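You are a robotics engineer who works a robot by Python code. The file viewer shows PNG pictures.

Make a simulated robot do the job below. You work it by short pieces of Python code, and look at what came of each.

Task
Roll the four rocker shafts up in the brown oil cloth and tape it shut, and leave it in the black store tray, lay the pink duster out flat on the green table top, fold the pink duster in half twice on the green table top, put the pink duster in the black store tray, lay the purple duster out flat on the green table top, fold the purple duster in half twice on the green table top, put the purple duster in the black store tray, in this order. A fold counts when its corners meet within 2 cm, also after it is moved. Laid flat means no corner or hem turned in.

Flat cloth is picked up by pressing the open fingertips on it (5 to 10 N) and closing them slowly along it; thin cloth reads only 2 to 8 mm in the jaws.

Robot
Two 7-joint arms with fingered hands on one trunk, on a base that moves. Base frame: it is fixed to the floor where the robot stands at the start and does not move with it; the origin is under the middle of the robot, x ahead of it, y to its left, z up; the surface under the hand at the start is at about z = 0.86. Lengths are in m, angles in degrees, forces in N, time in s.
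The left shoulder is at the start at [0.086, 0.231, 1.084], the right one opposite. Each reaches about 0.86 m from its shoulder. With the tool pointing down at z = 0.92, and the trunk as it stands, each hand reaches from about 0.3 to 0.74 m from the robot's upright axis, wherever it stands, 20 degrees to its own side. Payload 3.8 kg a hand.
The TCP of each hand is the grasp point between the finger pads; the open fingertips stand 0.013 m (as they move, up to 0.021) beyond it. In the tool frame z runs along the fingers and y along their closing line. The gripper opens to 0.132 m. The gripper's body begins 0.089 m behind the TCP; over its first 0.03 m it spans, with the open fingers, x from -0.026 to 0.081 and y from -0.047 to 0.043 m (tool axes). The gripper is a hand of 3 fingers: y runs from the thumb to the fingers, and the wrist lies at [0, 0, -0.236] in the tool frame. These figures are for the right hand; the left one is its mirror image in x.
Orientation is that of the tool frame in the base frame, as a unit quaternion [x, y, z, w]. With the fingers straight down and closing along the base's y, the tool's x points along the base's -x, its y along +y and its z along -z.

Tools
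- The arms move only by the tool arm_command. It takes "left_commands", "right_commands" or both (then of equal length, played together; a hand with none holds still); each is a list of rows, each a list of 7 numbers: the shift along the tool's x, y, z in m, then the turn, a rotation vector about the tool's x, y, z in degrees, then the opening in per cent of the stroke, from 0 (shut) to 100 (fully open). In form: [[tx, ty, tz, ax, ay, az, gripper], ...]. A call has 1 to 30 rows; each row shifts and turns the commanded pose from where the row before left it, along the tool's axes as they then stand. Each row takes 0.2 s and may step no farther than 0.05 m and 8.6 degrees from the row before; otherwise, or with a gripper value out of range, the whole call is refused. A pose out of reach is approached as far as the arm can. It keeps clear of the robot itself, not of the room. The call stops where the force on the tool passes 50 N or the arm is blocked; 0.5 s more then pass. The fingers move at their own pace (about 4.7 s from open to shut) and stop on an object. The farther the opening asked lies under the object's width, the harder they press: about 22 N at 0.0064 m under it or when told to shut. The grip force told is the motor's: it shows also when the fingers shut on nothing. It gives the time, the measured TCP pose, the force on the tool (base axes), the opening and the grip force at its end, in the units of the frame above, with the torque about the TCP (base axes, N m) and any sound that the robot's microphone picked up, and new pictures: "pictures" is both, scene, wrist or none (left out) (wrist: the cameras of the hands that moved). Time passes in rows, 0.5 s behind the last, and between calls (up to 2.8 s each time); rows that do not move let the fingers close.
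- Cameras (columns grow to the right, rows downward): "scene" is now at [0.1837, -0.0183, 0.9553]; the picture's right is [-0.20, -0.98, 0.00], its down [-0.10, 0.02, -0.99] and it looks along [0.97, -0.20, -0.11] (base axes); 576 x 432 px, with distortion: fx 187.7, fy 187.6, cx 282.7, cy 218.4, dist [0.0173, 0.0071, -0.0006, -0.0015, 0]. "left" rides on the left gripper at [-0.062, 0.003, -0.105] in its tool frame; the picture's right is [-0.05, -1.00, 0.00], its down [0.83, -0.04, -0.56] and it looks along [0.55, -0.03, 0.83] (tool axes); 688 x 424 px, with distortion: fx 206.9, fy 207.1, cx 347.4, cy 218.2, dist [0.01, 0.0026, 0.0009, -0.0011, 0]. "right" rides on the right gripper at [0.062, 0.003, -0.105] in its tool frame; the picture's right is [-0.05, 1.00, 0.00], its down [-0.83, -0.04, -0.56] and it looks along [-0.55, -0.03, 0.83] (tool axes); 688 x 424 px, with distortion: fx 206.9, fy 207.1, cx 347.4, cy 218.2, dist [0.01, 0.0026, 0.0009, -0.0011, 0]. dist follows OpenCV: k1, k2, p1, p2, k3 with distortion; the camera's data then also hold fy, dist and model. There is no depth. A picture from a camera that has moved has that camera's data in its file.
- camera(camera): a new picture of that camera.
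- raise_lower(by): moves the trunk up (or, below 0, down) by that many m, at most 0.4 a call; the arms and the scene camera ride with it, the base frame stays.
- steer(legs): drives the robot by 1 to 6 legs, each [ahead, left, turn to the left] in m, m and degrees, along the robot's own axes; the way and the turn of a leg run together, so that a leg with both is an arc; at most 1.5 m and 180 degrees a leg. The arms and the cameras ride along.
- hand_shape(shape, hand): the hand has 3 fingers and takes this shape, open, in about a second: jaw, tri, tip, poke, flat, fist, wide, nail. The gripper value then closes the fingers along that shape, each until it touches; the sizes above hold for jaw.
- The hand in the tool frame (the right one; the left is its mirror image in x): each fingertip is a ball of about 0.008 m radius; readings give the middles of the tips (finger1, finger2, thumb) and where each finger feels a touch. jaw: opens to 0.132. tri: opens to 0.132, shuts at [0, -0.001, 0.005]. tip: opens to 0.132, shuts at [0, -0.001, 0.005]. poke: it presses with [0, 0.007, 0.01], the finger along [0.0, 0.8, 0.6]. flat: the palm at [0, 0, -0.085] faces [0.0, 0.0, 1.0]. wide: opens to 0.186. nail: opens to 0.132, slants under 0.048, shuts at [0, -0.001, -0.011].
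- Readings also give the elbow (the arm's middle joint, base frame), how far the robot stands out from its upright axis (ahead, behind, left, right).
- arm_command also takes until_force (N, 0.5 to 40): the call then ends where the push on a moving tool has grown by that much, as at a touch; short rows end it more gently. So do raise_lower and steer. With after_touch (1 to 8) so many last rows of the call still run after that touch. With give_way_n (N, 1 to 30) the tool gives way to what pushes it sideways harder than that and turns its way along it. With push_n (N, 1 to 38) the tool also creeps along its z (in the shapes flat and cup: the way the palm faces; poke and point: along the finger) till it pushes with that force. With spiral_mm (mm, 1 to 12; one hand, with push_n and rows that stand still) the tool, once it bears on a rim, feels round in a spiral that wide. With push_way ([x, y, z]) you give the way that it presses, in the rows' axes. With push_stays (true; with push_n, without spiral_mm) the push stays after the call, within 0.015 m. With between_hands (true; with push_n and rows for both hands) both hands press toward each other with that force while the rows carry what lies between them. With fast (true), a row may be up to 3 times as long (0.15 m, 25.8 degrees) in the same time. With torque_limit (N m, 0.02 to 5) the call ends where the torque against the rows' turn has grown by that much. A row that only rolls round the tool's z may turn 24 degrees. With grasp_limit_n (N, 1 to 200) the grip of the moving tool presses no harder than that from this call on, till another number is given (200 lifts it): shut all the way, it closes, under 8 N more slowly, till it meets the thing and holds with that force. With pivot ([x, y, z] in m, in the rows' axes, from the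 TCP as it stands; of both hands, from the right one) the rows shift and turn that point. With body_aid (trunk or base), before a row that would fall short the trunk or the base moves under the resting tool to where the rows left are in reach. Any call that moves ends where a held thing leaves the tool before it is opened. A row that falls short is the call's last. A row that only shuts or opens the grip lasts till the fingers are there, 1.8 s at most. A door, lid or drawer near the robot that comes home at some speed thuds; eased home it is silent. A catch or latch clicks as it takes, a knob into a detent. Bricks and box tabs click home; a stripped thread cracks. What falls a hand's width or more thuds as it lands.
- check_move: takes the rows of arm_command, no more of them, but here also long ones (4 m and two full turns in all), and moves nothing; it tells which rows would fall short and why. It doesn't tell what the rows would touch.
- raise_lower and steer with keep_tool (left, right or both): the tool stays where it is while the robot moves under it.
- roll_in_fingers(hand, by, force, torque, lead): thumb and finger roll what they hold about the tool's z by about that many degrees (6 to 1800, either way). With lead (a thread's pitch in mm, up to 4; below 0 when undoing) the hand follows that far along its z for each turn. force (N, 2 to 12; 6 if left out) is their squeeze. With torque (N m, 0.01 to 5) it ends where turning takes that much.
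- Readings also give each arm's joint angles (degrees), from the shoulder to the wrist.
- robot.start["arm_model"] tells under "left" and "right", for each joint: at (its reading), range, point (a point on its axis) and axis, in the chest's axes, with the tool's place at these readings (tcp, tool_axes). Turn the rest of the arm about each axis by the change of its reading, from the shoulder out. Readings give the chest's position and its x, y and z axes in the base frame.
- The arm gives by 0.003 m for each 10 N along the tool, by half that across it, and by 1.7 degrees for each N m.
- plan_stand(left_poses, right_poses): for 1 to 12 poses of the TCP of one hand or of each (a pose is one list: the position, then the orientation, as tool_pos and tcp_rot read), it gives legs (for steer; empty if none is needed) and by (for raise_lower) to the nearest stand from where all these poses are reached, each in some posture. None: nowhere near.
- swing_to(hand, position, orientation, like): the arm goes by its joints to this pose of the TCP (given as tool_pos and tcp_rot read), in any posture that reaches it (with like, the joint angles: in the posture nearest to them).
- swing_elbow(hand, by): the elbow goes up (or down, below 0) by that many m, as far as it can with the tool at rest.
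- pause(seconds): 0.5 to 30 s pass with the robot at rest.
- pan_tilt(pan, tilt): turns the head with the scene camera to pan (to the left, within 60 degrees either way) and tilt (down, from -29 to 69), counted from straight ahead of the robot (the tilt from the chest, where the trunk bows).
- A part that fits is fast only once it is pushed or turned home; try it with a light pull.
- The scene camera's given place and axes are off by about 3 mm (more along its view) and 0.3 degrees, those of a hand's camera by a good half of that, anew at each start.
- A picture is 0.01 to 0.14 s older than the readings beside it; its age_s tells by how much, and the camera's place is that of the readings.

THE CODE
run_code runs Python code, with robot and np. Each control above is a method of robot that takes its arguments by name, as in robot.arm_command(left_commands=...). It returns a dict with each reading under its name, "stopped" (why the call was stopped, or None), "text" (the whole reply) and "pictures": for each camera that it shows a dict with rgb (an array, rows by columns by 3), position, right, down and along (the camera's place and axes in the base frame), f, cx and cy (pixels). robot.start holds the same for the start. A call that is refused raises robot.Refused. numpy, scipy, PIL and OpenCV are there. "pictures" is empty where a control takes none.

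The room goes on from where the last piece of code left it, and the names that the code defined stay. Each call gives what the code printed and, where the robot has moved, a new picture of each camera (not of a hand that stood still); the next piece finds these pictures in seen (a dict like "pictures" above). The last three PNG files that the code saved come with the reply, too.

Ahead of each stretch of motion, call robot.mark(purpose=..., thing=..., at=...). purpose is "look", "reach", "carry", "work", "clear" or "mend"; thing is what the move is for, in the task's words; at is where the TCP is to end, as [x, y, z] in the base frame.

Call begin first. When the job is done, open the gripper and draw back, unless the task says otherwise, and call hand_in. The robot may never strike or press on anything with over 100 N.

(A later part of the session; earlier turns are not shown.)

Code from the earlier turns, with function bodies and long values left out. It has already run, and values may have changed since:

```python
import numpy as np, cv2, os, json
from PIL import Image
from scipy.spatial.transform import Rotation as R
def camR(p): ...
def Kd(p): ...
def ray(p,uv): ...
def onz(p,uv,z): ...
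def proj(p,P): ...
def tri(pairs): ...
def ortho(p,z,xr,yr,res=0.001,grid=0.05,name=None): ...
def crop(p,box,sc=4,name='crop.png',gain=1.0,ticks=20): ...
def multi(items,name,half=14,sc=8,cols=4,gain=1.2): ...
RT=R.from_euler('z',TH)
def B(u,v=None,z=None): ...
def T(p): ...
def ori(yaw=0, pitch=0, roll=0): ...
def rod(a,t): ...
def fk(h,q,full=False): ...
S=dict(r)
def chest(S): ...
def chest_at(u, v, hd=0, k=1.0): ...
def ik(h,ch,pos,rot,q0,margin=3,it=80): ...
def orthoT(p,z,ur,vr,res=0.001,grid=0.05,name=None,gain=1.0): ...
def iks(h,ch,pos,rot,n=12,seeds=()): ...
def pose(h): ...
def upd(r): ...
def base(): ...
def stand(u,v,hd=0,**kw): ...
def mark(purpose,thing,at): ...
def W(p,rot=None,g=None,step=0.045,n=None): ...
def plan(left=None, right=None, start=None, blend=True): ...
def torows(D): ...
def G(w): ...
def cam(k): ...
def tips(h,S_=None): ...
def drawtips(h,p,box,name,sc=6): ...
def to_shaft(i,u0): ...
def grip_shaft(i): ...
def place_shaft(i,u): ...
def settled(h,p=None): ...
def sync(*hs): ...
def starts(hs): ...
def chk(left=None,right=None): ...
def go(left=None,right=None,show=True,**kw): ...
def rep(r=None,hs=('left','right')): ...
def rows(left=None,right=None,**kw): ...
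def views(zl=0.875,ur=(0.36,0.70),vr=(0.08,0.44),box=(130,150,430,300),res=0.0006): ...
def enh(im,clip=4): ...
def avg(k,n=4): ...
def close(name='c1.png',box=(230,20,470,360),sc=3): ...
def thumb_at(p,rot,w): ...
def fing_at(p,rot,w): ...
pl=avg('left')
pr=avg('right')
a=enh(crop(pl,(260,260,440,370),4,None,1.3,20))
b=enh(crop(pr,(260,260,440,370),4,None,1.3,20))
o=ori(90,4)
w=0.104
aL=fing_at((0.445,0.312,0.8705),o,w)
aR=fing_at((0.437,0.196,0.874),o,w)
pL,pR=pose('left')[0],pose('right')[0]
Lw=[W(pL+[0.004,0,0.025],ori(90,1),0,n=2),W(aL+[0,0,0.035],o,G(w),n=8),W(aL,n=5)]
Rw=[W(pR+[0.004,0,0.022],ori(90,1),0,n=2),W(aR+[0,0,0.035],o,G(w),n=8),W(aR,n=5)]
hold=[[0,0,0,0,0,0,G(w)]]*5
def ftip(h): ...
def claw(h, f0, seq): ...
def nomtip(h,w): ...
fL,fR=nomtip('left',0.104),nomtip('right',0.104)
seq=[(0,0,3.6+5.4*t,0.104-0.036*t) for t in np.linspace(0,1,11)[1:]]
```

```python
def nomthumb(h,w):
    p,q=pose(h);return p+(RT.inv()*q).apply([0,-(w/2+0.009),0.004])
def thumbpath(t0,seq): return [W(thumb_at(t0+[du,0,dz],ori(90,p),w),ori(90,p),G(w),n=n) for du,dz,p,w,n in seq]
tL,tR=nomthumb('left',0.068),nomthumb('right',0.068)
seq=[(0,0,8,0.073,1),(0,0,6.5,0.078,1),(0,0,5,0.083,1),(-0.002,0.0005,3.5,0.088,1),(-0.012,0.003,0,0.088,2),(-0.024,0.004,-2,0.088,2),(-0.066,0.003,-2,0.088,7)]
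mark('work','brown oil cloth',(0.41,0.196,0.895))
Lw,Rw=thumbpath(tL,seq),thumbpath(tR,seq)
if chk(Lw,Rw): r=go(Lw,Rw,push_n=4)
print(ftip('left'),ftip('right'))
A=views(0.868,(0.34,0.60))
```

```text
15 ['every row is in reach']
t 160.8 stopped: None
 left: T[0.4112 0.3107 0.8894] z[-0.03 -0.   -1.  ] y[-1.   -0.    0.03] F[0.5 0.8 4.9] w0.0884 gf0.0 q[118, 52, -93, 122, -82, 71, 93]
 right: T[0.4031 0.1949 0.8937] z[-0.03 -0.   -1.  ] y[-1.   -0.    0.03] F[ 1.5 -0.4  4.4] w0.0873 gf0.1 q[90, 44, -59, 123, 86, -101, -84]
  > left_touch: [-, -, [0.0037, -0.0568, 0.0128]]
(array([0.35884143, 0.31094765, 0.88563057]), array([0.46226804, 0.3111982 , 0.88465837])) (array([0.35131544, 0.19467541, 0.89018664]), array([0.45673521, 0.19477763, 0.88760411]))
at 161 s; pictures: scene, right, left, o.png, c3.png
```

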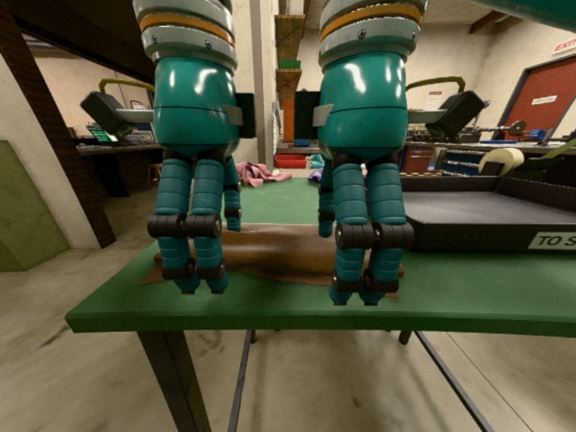

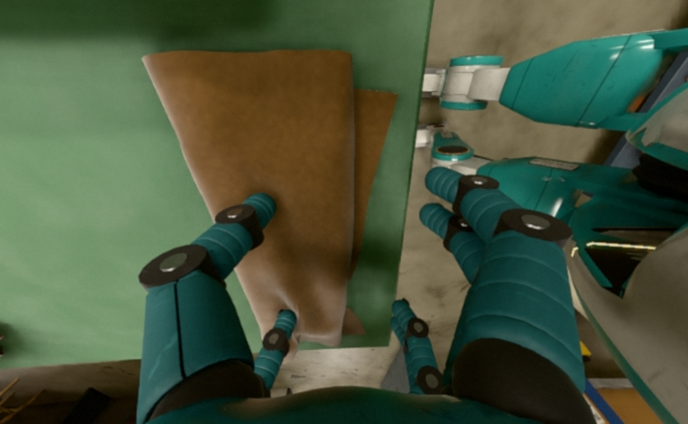

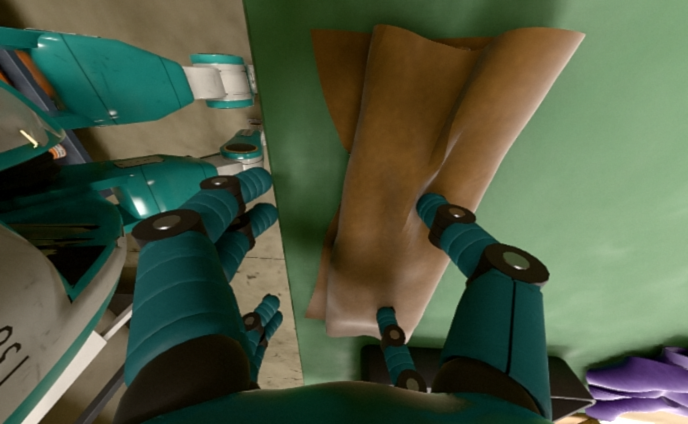

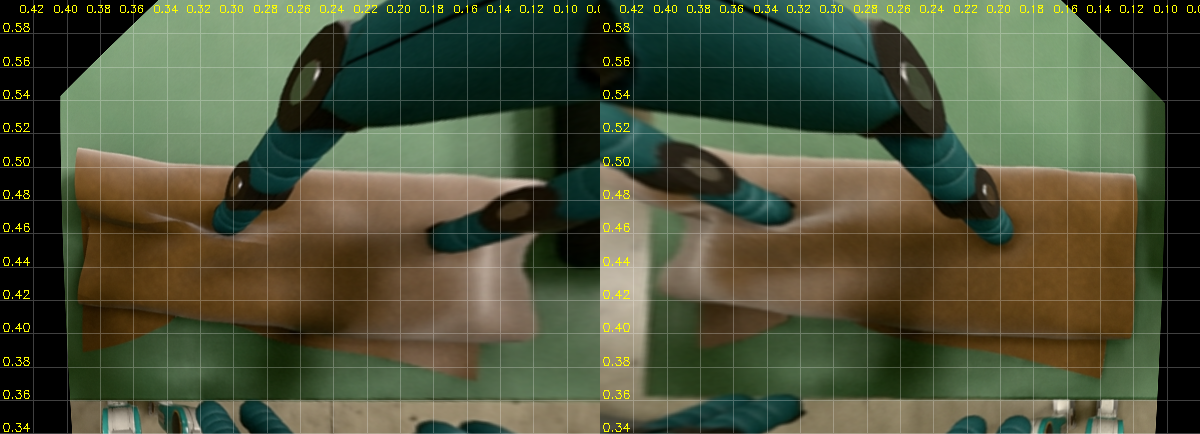

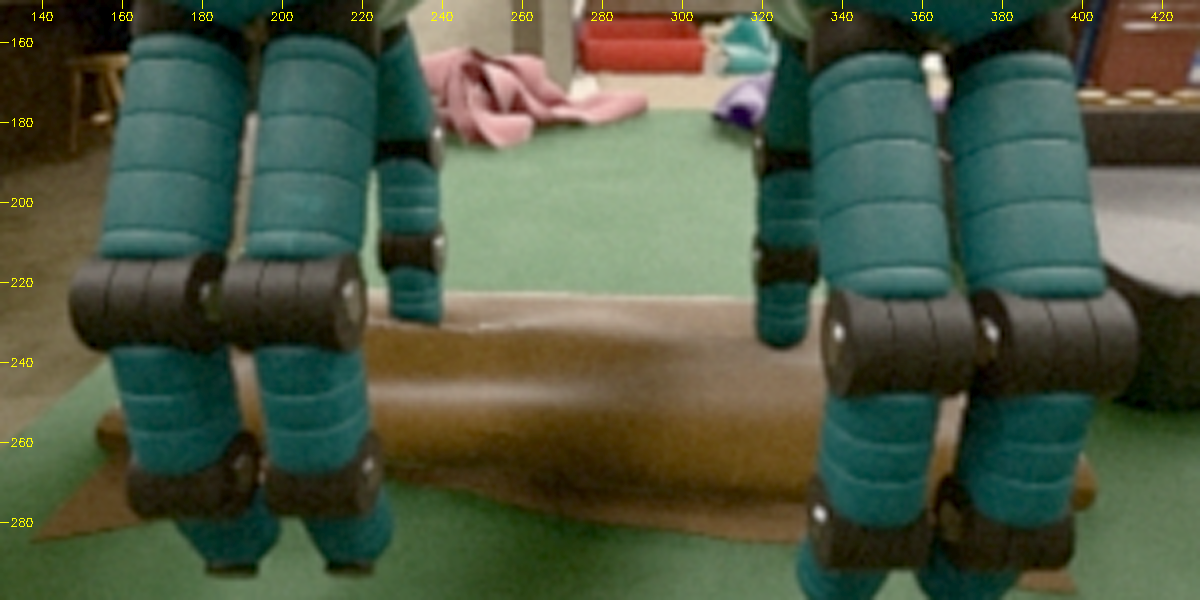

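```python
def fingpath(f0,seq): return [W(fing_at(np.array(f0)+[du,0,dz],ori(90,p),w),ori(90,p),G(w),n=n) for du,dz,p,w,n in seq]
mark('mend','brown oil cloth',(0.59,0.196,0.90))
pL,pR=pose('left')[0],pose('right')[0]
fL,fR=(0.434,0.312,0.887),(0.428,0.196,0.890)
seq=[(0,0.018,10,0.07,5),(0,0,10,0.07,3)]
Lw=[W(pL+[0.006,0,0.02],ori(90,0),n=2)]+fingpath(fL,seq);Rw=[W(pR+[0.006,0,0.02],ori(90,0),n=2)]+fingpath(fR,seq)
if chk(Lw,Rw): r=go(Lw,Rw)
seq=[(0.002,0,10,0.07,3),(0.11,0,10,0.07,16)]
r=go(fingpath(fL,seq),fingpath(fR,seq),push_n=3.5)
print(ftip('left'),ftip('right'))
A=views(0.868,(0.34,0.66))
```

```text
10 ['every row is in reach']
t 163.7 stopped: None
 left: T[0.4757 0.3127 0.898 ] z[ 0.16  0.   -0.99] y[-0.99  0.   -0.16] F[-0.3 -0.1  0.2] w0.0699 gf0.0 q[119, 52, -94, 119, -92, 72, 93]
 right: T[0.469  0.1955 0.8998] z[ 0.16  0.   -0.99] y[-0.99  0.   -0.16] F[ 0.4 -0.5  0.2] w0.0696 gf0.1 q[95, 46, -64, 119, 77, -97, -88]
t 168.5 stopped: None
 left: T[0.5851 0.3124 0.8955] z[ 0.16 -0.   -0.99] y[-0.99  0.   -0.16] F[-0.6  0.2  2.3] w0.0699 gf0.1 q[116, 47, -92, 94, -88, 72, 72]
 right: T[0.5776 0.1963 0.9006] z[ 0.16  0.   -0.99] y[-0.99  0.   -0.16] F[-1.2 -0.7  1.8] w0.0696 gf0.0 q[97, 42, -64, 95, 76, -93, -108]
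  > right_touch: [[0.0068, 0.0464, 0.0131], -, -]
(array([0.54386957, 0.31259547, 0.88363257]), array([0.62953975, 0.31162117, 0.89882783])) (array([0.53626002, 0.1961209 , 0.88873238]), array([0.62204762, 0.19731324, 0.90353579]))
at 168 s; pictures: scene, right, left, o.png, c3.png
```

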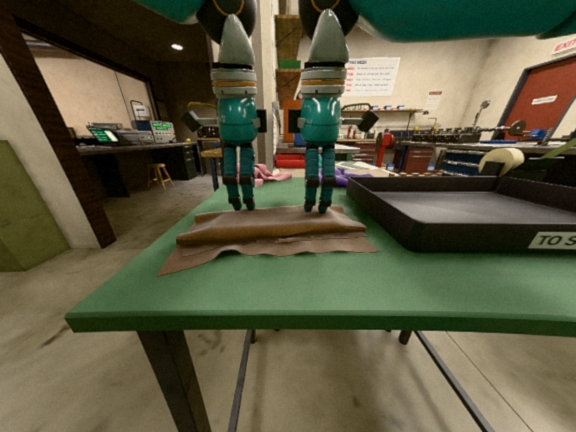

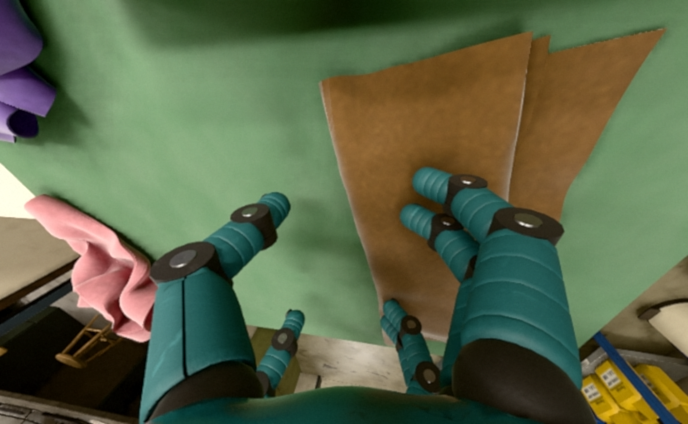

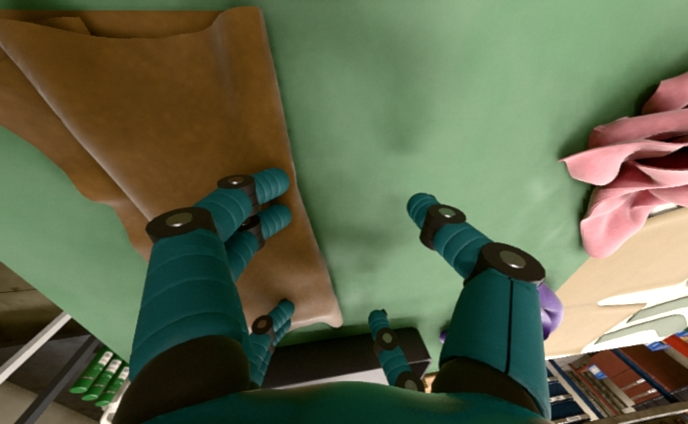

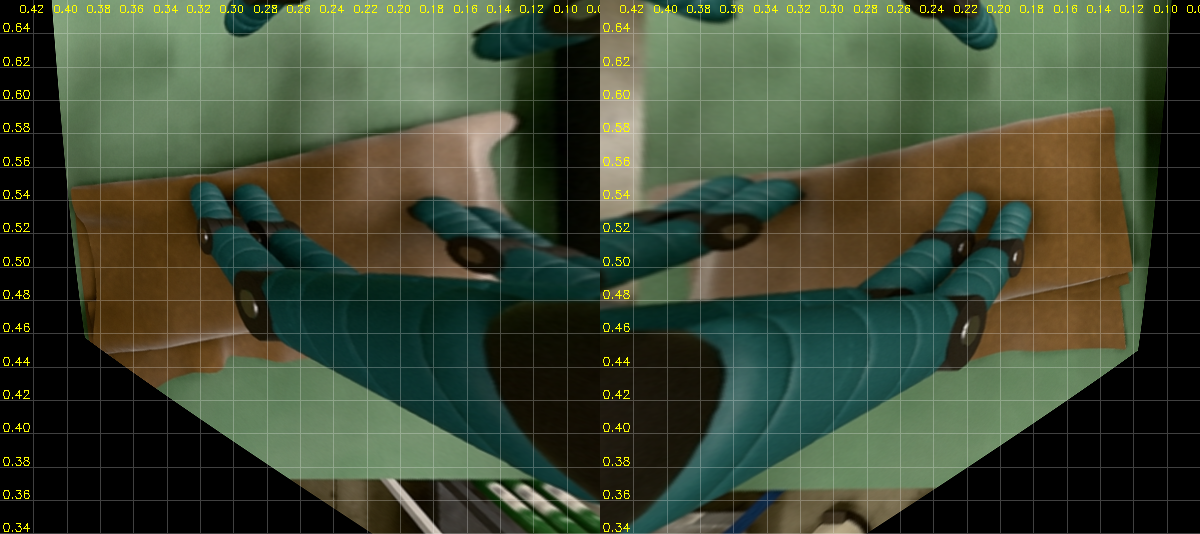

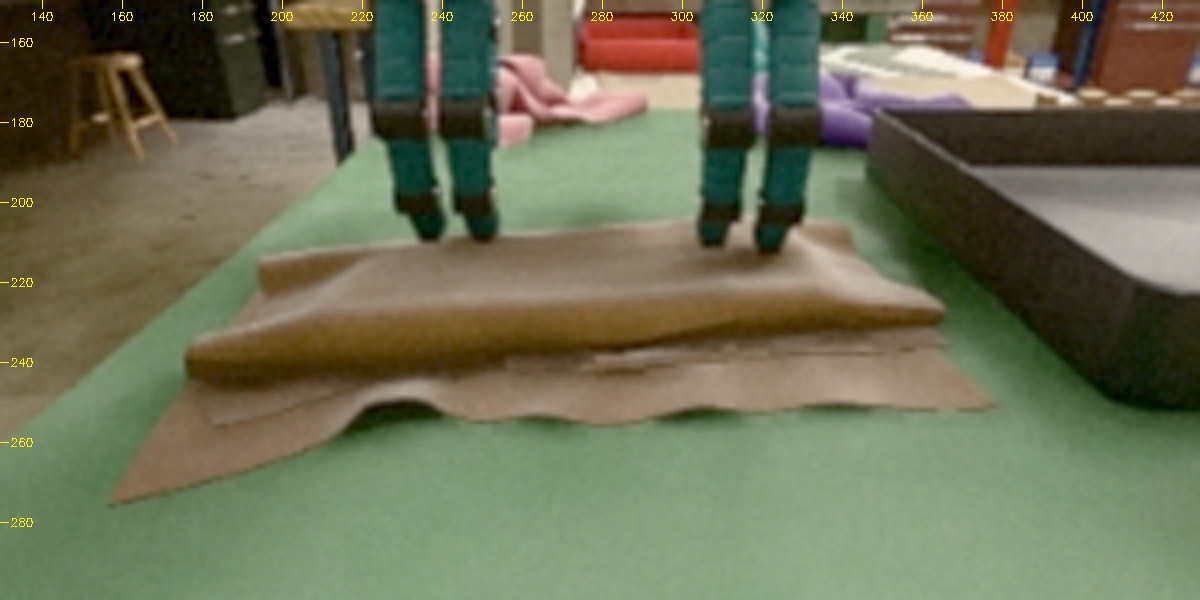

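```python
ps=A['scene']
print('top front',T(onz(ps,[(225,226),(260,224),(300,223),(325,222)],0.877)).round(3))
print('tail',T(onz(ps,[(157,276),(215,257),(250,254),(280,255),(335,252),(378,251)],0.861)).round(3))
print('stub',T(onz(ps,[(182,256),(260,242),(300,239),(365,236)],0.862)).round(3))
def fp(p,yaw,pit,w,n=None): 
    o=oy(yaw,pit);return W(fing_at(p,o,w),o,G(w),n=n)
def oy(yaw,pit): return RT*R.from_euler('z',yaw,degrees=True)*RT.inv()*ori(90,pit)
mark('mend','brown oil cloth',(0.47,0.2,0.875))
pL,pR=pose('left')[0],pose('right')[0]
Lw=[W(pL+[-0.003,0,0.018],n=2),fp((0.49,0.288,0.905),6,10,0.07,6),fp((0.488,0.286,0.89),6,10,0.07,3)]
Rw=[W(pR+[-0.003,0,0.018],n=2),fp((0.459,0.2,0.905),6,24,0.03,6),fp((0.459,0.2,0.873),6,24,0.03,3)]
if chk(Lw,Rw): r=go(Lw,Rw)
r=rows(None,[[0,0,0,0,0,0,G(0.03)]]*4,push_n=10,push_stays=True)
print(ftip('right'))
A=views(0.866,(0.38,0.66))
```

```text
top front [[0.483 0.333 0.877]
 [0.49  0.283 0.877]
 [0.494 0.223 0.877]
 [0.497 0.185 0.877]]
tail [[0.397 0.382 0.861]
 [0.43  0.332 0.861]
 [0.436 0.29  0.861]
 [0.434 0.253 0.861]
 [0.441 0.182 0.861]
 [0.443 0.127 0.861]]
stub [[0.431 0.372 0.862]
 [0.464 0.281 0.862]
 [0.472 0.225 0.862]
 [0.481 0.128 0.862]]
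11 ['every row is in reach']
t 171.1 stopped: None
 left: T[0.5294 0.2899 0.9012] z[ 0.18  0.02 -0.98] y[-0.98 -0.1  -0.18] F[ 0.2  0.1 -0.1] w0.0703 gf0.1 q[118, 46, -92, 105, -90, 74, 91]
 right: T[0.4785 0.2011 0.886 ] z[ 0.41  0.04 -0.91] y[-0.91 -0.1  -0.41] F[ 0.2 -0.7  0.2] w0.03 gf0.0 q[93, 46, -69, 128, 58, -95, -86]
t 172.4 stopped: None
 right: T[0.4816 0.2021 0.8806] z[ 0.41  0.04 -0.91] y[-0.91 -0.1  -0.41] F[-1.3 -1.4  9.1] w0.0289 gf0.1 q[92, 46, -70, 127, 58, -94, -87]
  > right_still pressing with: 10
(array([0.46565567, 0.1998688 , 0.86889624]), array([0.50437826, 0.20403615, 0.88737675]))
at 172 s; pictures: scene, right, left, o.png, c3.png
```

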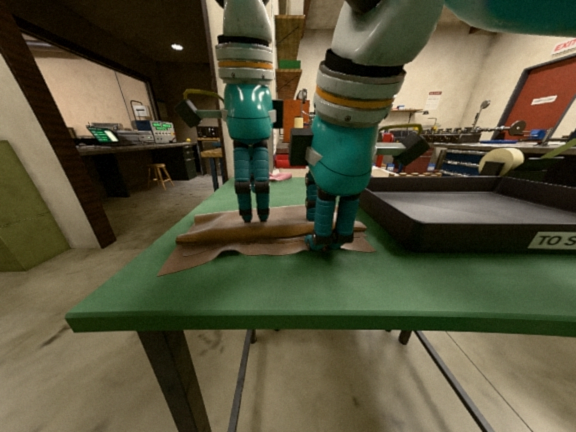

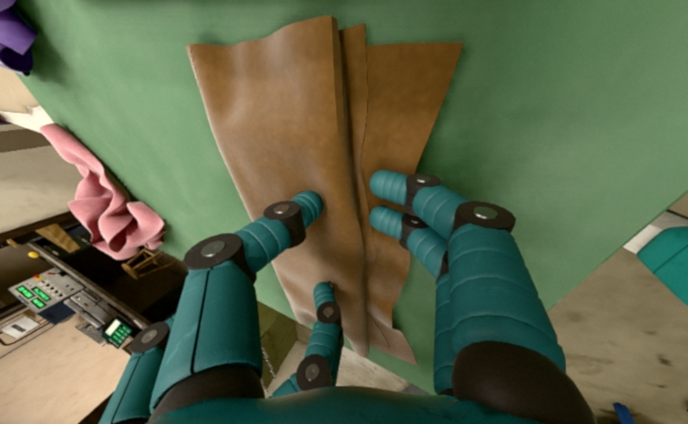

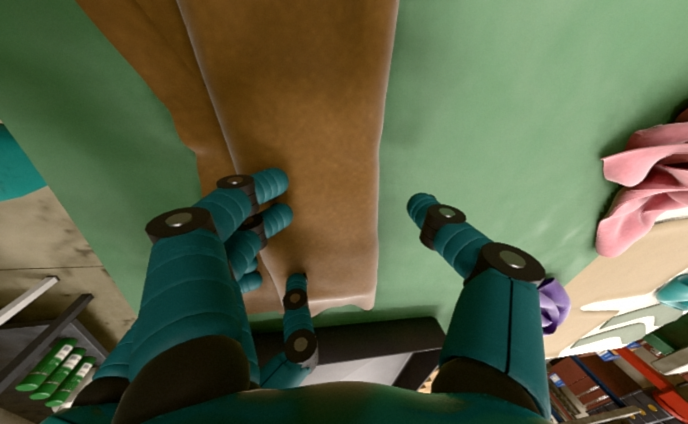

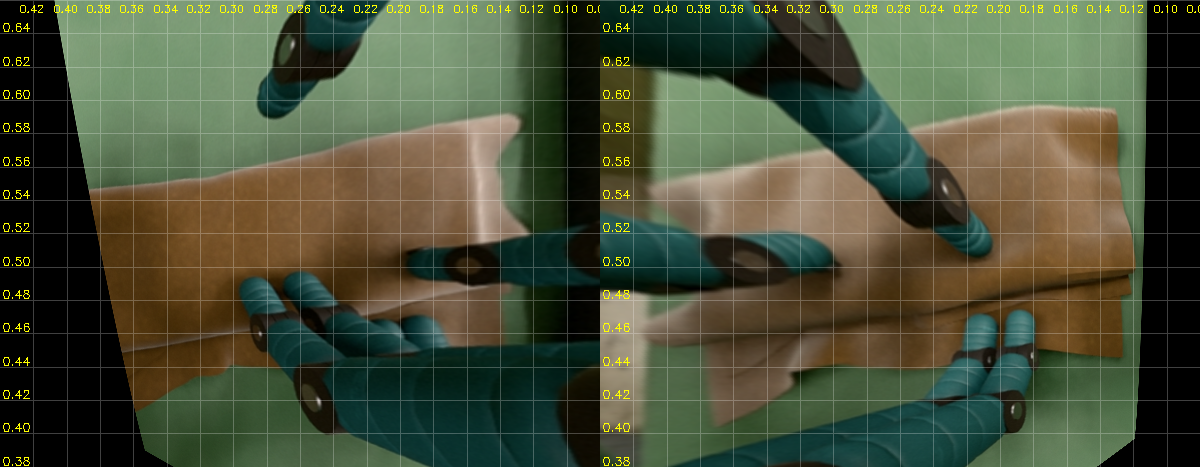

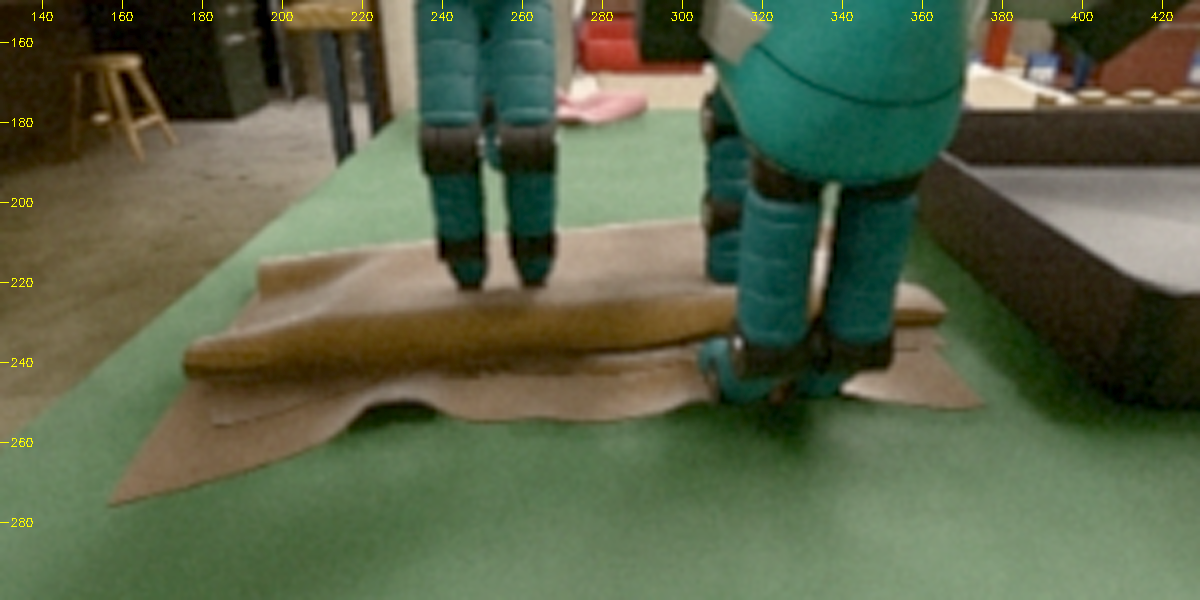

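```python
print(T(S['right_wrist_torque']))
mark('mend','brown oil cloth',(0.62,0.295,0.897))
r=go([fp((0.488,0.286,0.886),6,10,0.07,3),fp((0.578,0.293,0.886),4,10,0.07,14)],push_n=3.5)
rep(r,('right',));print(ftip('left'))
A=views(0.866,(0.38,0.70))
```

```text
[0.03331719 0.15808214 0.03      ]
t 176.3 stopped: None
 left: T[0.6193 0.2964 0.8957] z[ 0.17  0.02 -0.98] y[-0.98 -0.07 -0.17] F[-1.1 -0.1  0.9] w0.0707 gf0.2 q[115, 41, -91, 83, -88, 74, 71]
  > right_still pressing with: 10
t 176.3 stopped: None
 right: T[0.4829 0.2025 0.8828] z[ 0.41  0.05 -0.91] y[-0.9  -0.1  -0.41] F[ 1.7 -0.1 10.5] w0.0303 gf0.0 q[92, 46, -69, 128, 58, -94, -87]
  > right_still pressing with: 10
(array([0.57751134, 0.29305033, 0.88333961]), array([0.66360564, 0.29877665, 0.89961616]))
at 176 s; pictures: scene, left, o.png, c3.png
```

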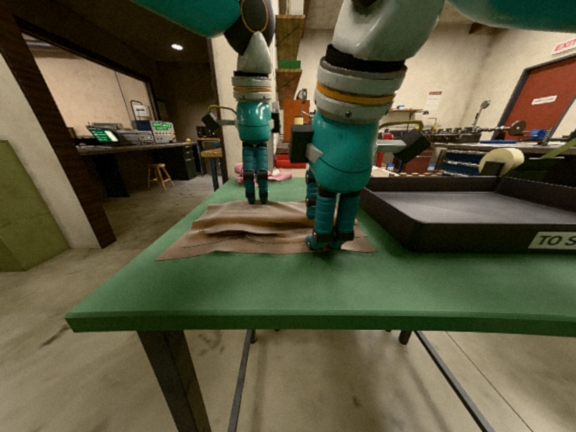

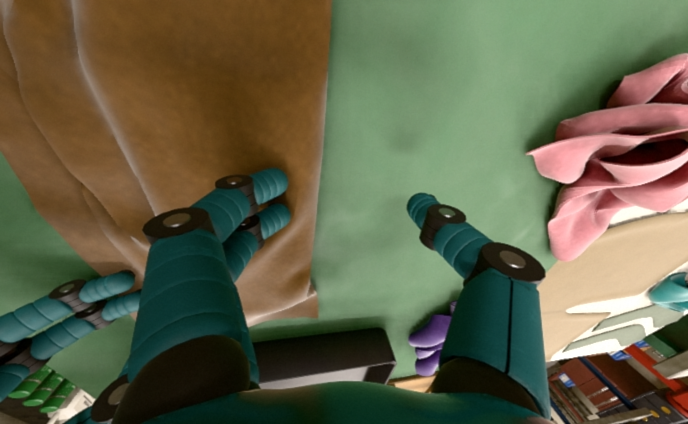

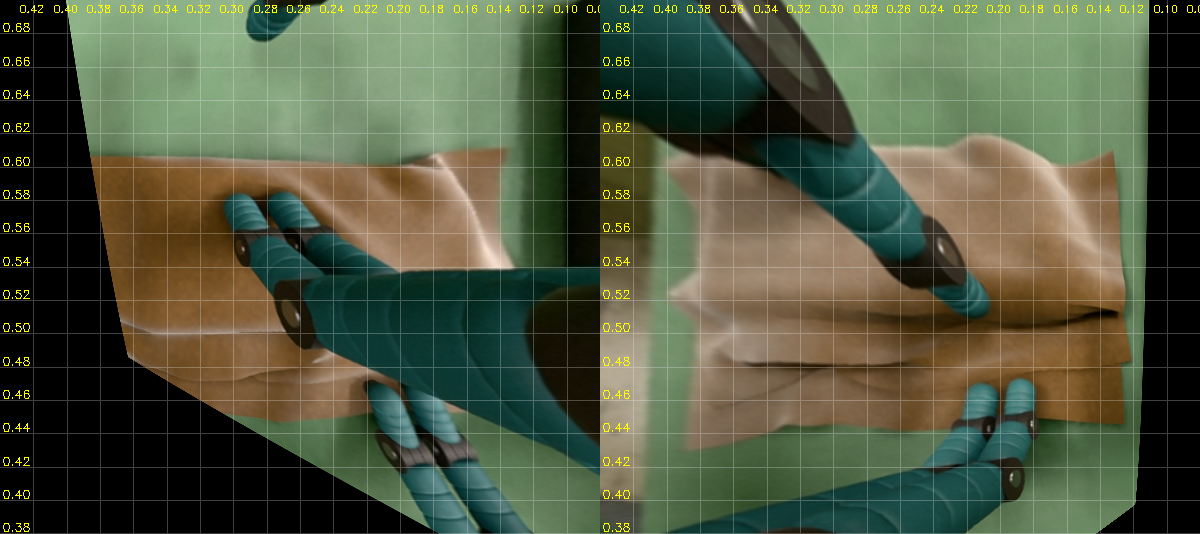

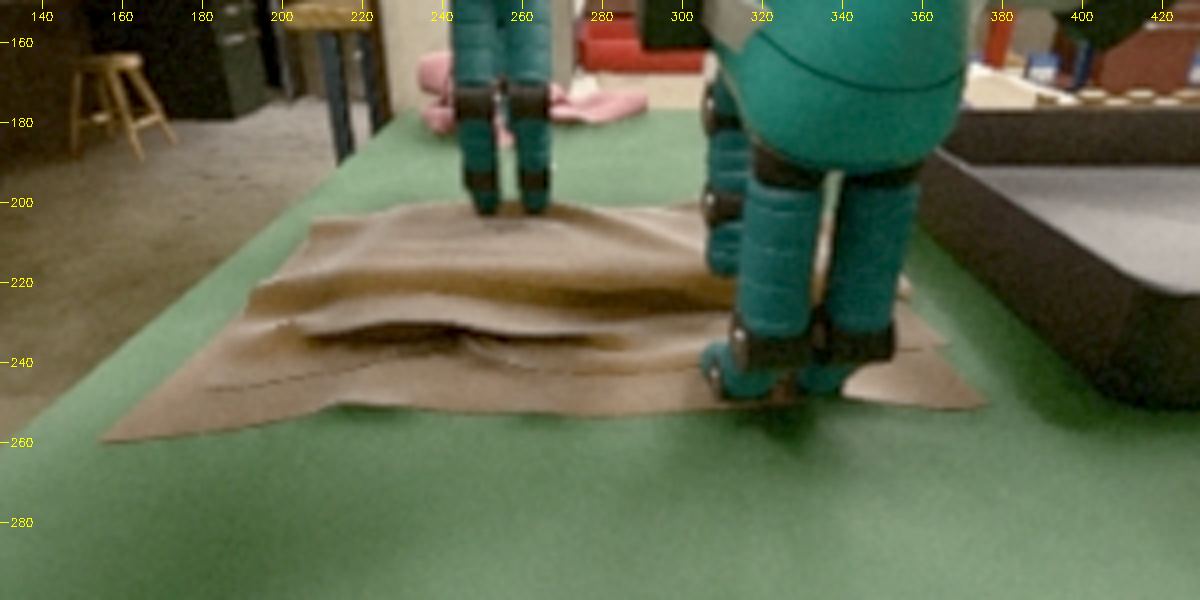

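```python
pL,pR=pose('left')[0],pose('right')[0]
mark('mend','brown oil cloth',(0.5,0.2,0.94))
Lw=[W(pL+[-0.003,0,0.02],n=2),W((0.56,0.325,0.95),ori(90,8),G(0.11),n=6)]
Rw=[W(pR+[-0.003,0,0.02],n=2),W((0.53,0.19,0.95),ori(90,8),G(0.11),n=6)]
r=go(Lw,Rw)
A=views(0.868,(0.38,0.68))
Image.fromarray(np.hstack([enh(crop(A['left'],(190,20,450,320),3,None,1.2,20),3),enh(crop(A['right'],(230,20,490,320),3,None,1.2,20),3)])).save('c1.png')
```

```text
t 178.4 stopped: None
 left: T[0.5606 0.3247 0.9498] z[ 0.14  0.   -0.99] y[-0.99 -0.   -0.14] F[-0.2 -0.   0.1] w0.1092 gf0.0 q[119, 52, -88, 100, -84, 79, 73]
 right: T[0.5295 0.1901 0.9445] z[ 0.13 -0.   -0.99] y[-0.99  0.   -0.13] F[ 0.2 -0.2 -0.3] w0.1077 gf0.1 q[99, 46, -61, 105, 83, -98, -101]
at 178 s; pictures: scene, right, left, o.png, c3.png, c1.png
```

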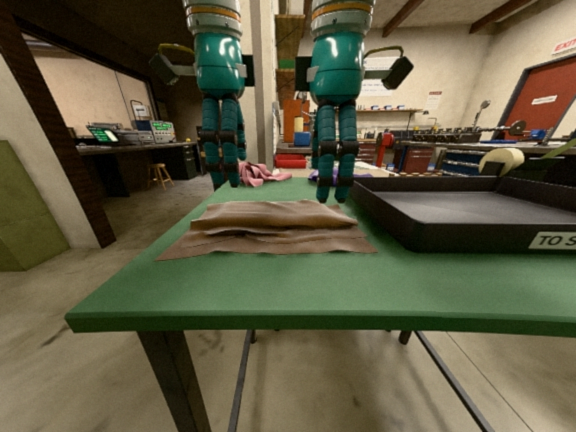

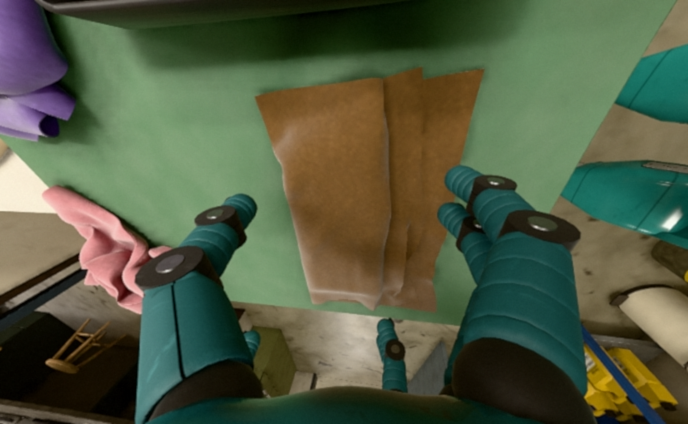

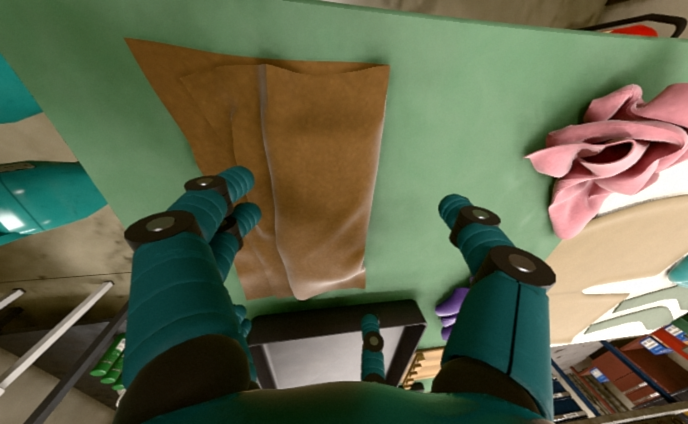

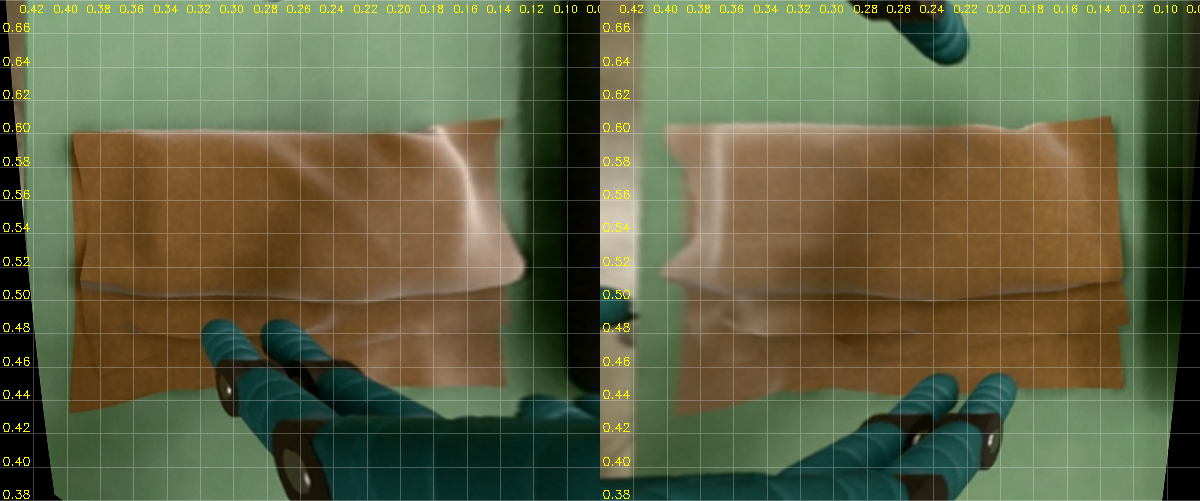

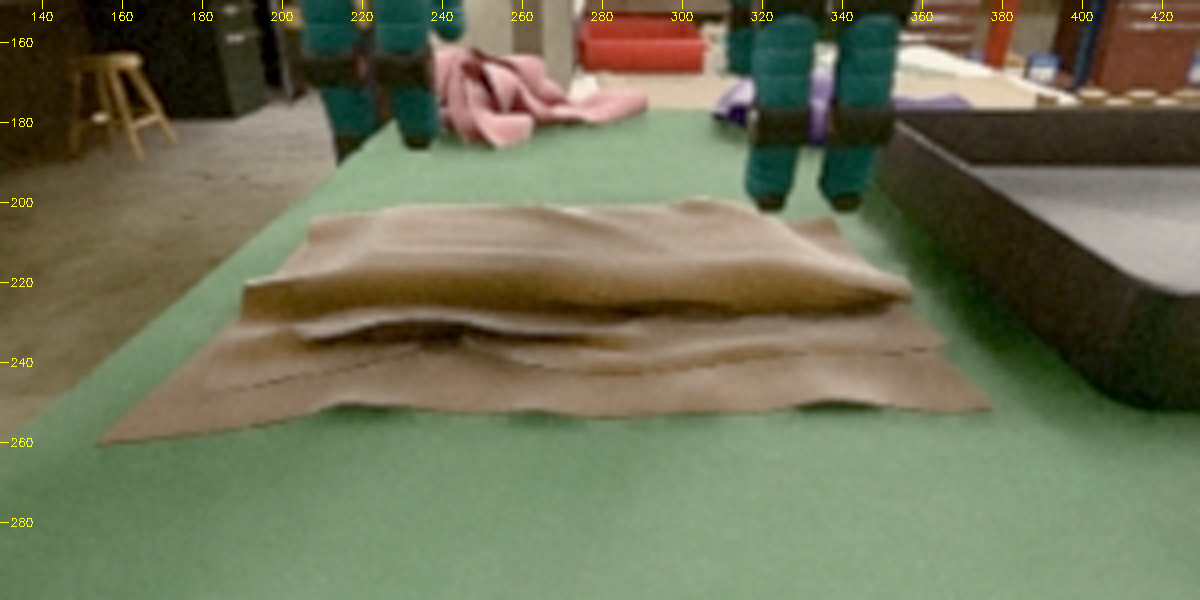

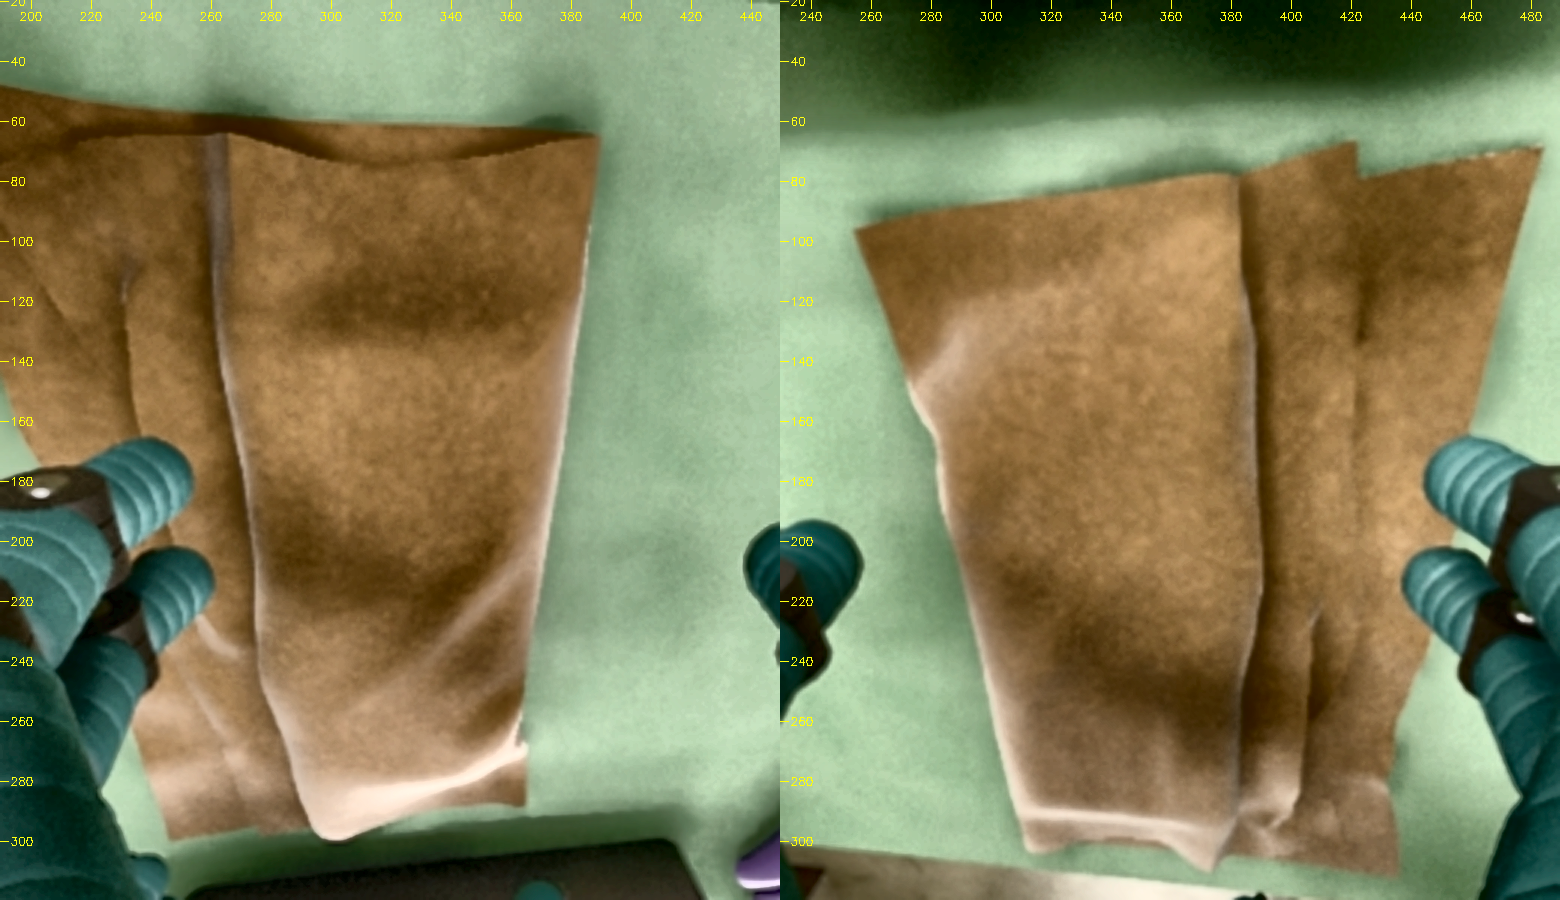

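```python
mark('mend','brown oil cloth',(0.455,0.24,0.874))
Lw=[fp((0.533,0.285,0.915),0,10,0.07,7),fp((0.533,0.268,0.889),0,10,0.07,4)]
Rw=[W((0.46,0.225,0.915),ori(90,20),0,n=7),W((0.453,0.238,0.878),ori(90,20),0,n=4)]
if chk(Lw,Rw): r=go(Lw,Rw)
r=rows(None,[[0,0,0,0,0,0,0]]*4,push_n=9,push_stays=True)
print(ftip('right'))
mark('mend','brown oil cloth',(0.665,0.268,0.897))
r=go([fp((0.533,0.268,0.885),0,10,0.07,3),fp((0.623,0.268,0.885),0,10,0.07,14)],push_n=3.5)
rep(r,('right',));print(ftip('left'))
A=views(0.866,(0.40,0.72))
```

```text
11 ['every row is in reach']
t 181.8 stopped: None
 left: T[0.5754 0.2678 0.9018] z[ 0.17  0.   -0.98] y[-0.98 -0.   -0.17] F[-0.3 -0.2  0. ] w0.0699 gf0.1 q[116, 40, -90, 92, -89, 74, 77]
 right: T[0.4504 0.2383 0.8755] z[ 0.34 -0.   -0.94] y[-0.94 -0.   -0.34] F[-2.3 -0.3  7.9] w0.0192 gf0.2 q[95, 37, -71, 124, 63, -99, -76]
  > right_touch: [[0.01, 0.012, 0.0121], [-0.0132, 0.0088, 0.0127], -]
t 183.5 stopped: None
 right: T[0.4537 0.2383 0.8705] z[ 0.34 -0.   -0.94] y[-0.94  0.   -0.34] F[ 1.  -0.5  4.2] w0.0 gf21.4 q[95, 37, -72, 123, 62, -98, -76]
  > right_still pressing with: 9
(array([0.45711277, 0.23814117, 0.86871411]), array([0.45625842, 0.23854392, 0.86930604]))
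t 187.4 stopped: None
 left: T[0.666  0.2676 0.8946] z[ 0.18  0.   -0.98] y[-0.98  0.   -0.18] F[-0.3  0.2  0.4] w0.0703 gf0.1 q[114, 32, -89, 65, -87, 75, 58]
  > right_still pressing with: 9
t 187.4 stopped: None
 right: T[0.4541 0.2382 0.8703] z[ 0.35  0.   -0.94] y[-0.94  0.   -0.35] F[ 0.1 -0.3  8.6] w0.0 gf22.5 q[94, 37, -72, 123, 61, -98, -76]
  > right_still pressing with: 9
(array([0.62425396, 0.26757506, 0.88153305]), array([0.71009461, 0.26806616, 0.89858465]))
at 187 s; pictures: scene, right, left, o.png, c3.png
```

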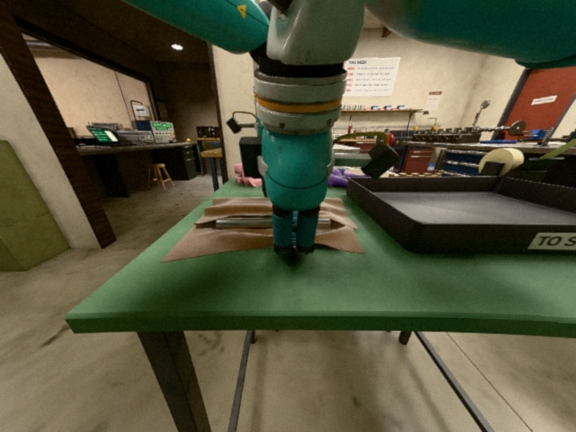

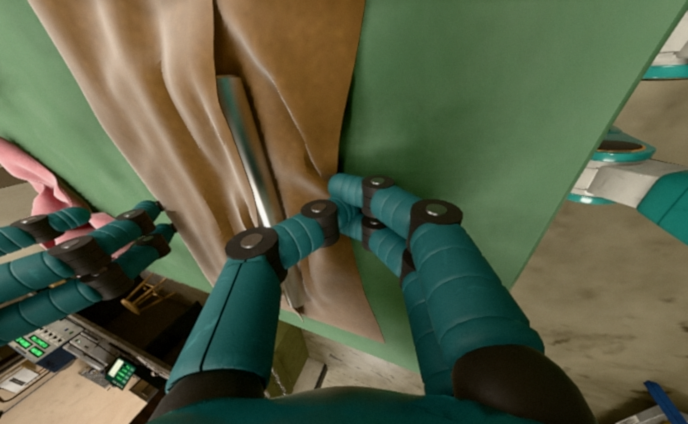

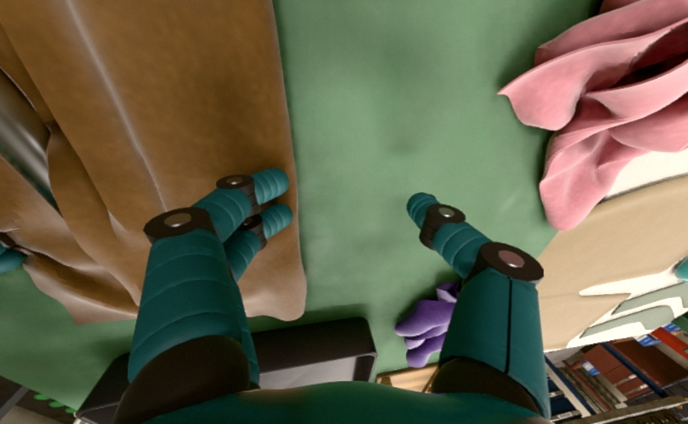

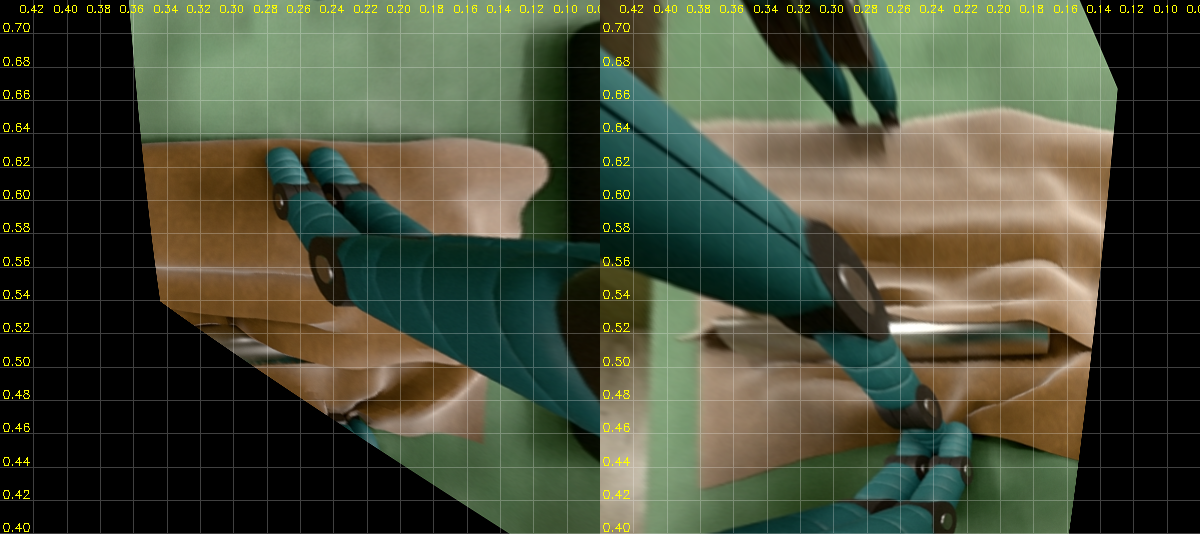

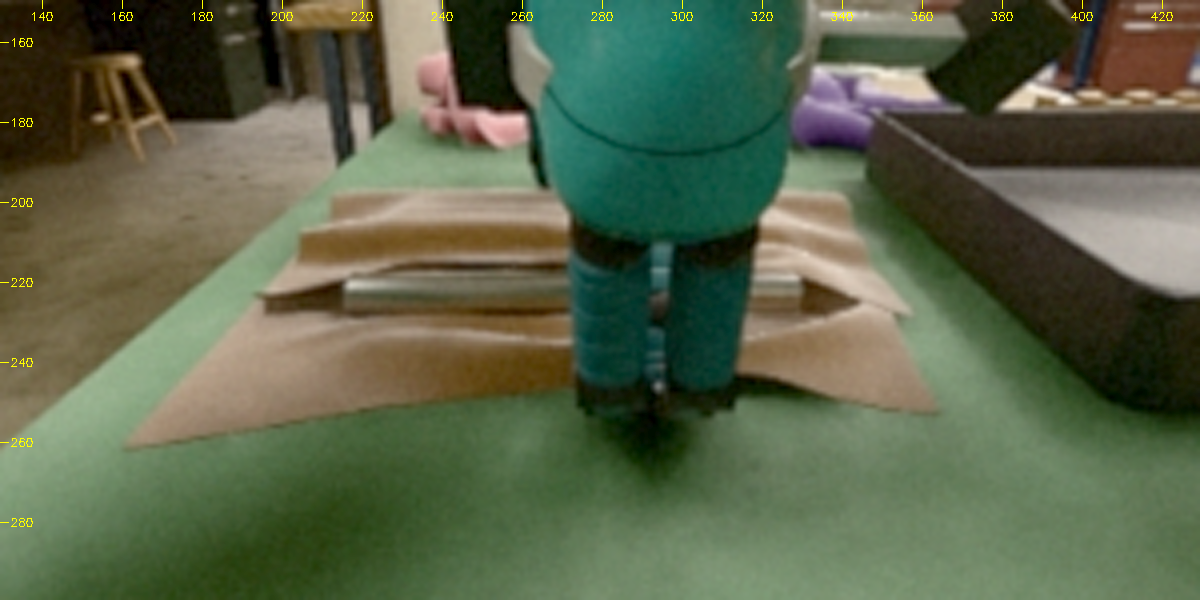

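```python
pL,pR=pose('left')[0],pose('right')[0]
mark('mend','rocker shafts',(0.51,0.2,0.89))
Lw=[W(pL+[-0.003,0,0.022],n=3),fp((0.52,0.325,0.925),0,28,0.035,6),fp((0.488,0.322,0.89),0,40,0.035,4),fp((0.492,0.322,0.8695),0,40,0.035,3)]
Rw=[W(pR+[0,0,0.008],None,G(0.012),n=3),fp((0.47,0.205,0.91),0,32,0.035,6),fp((0.488,0.204,0.893),0,40,0.035,4),fp((0.492,0.204,0.873),0,40,0.035,3)]
if chk(Lw,Rw): r=go(Lw,Rw)
print(ftip('left'),ftip('right'))
A=views(0.868,(0.40,0.72))
```

```text
16 ['every row is in reach']
t 191.7 stopped: None
 left: T[0.5081 0.3224 0.889 ] z[ 0.64  0.   -0.77] y[-0.77  0.   -0.64] F[-0.2 -0.1 -0.1] w0.0337 gf0.1 q[114, 49, -100, 133, -135, 83, 119]
 right: T[0.5089 0.2037 0.8879] z[ 0.64 -0.   -0.77] y[-0.77 -0.   -0.64] F[ 0.2 -0.8  0.4] w0.0352 gf0.1 q[95, 43, -78, 129, 41, -98, -75]
(array([0.49267819, 0.32251274, 0.86882007]), array([0.53062443, 0.32227138, 0.90279179])) (array([0.49262731, 0.20357537, 0.86805626]), array([0.53156261, 0.20297596, 0.90123955]))
at 192 s; pictures: scene, right, left, o.png, c3.png
```

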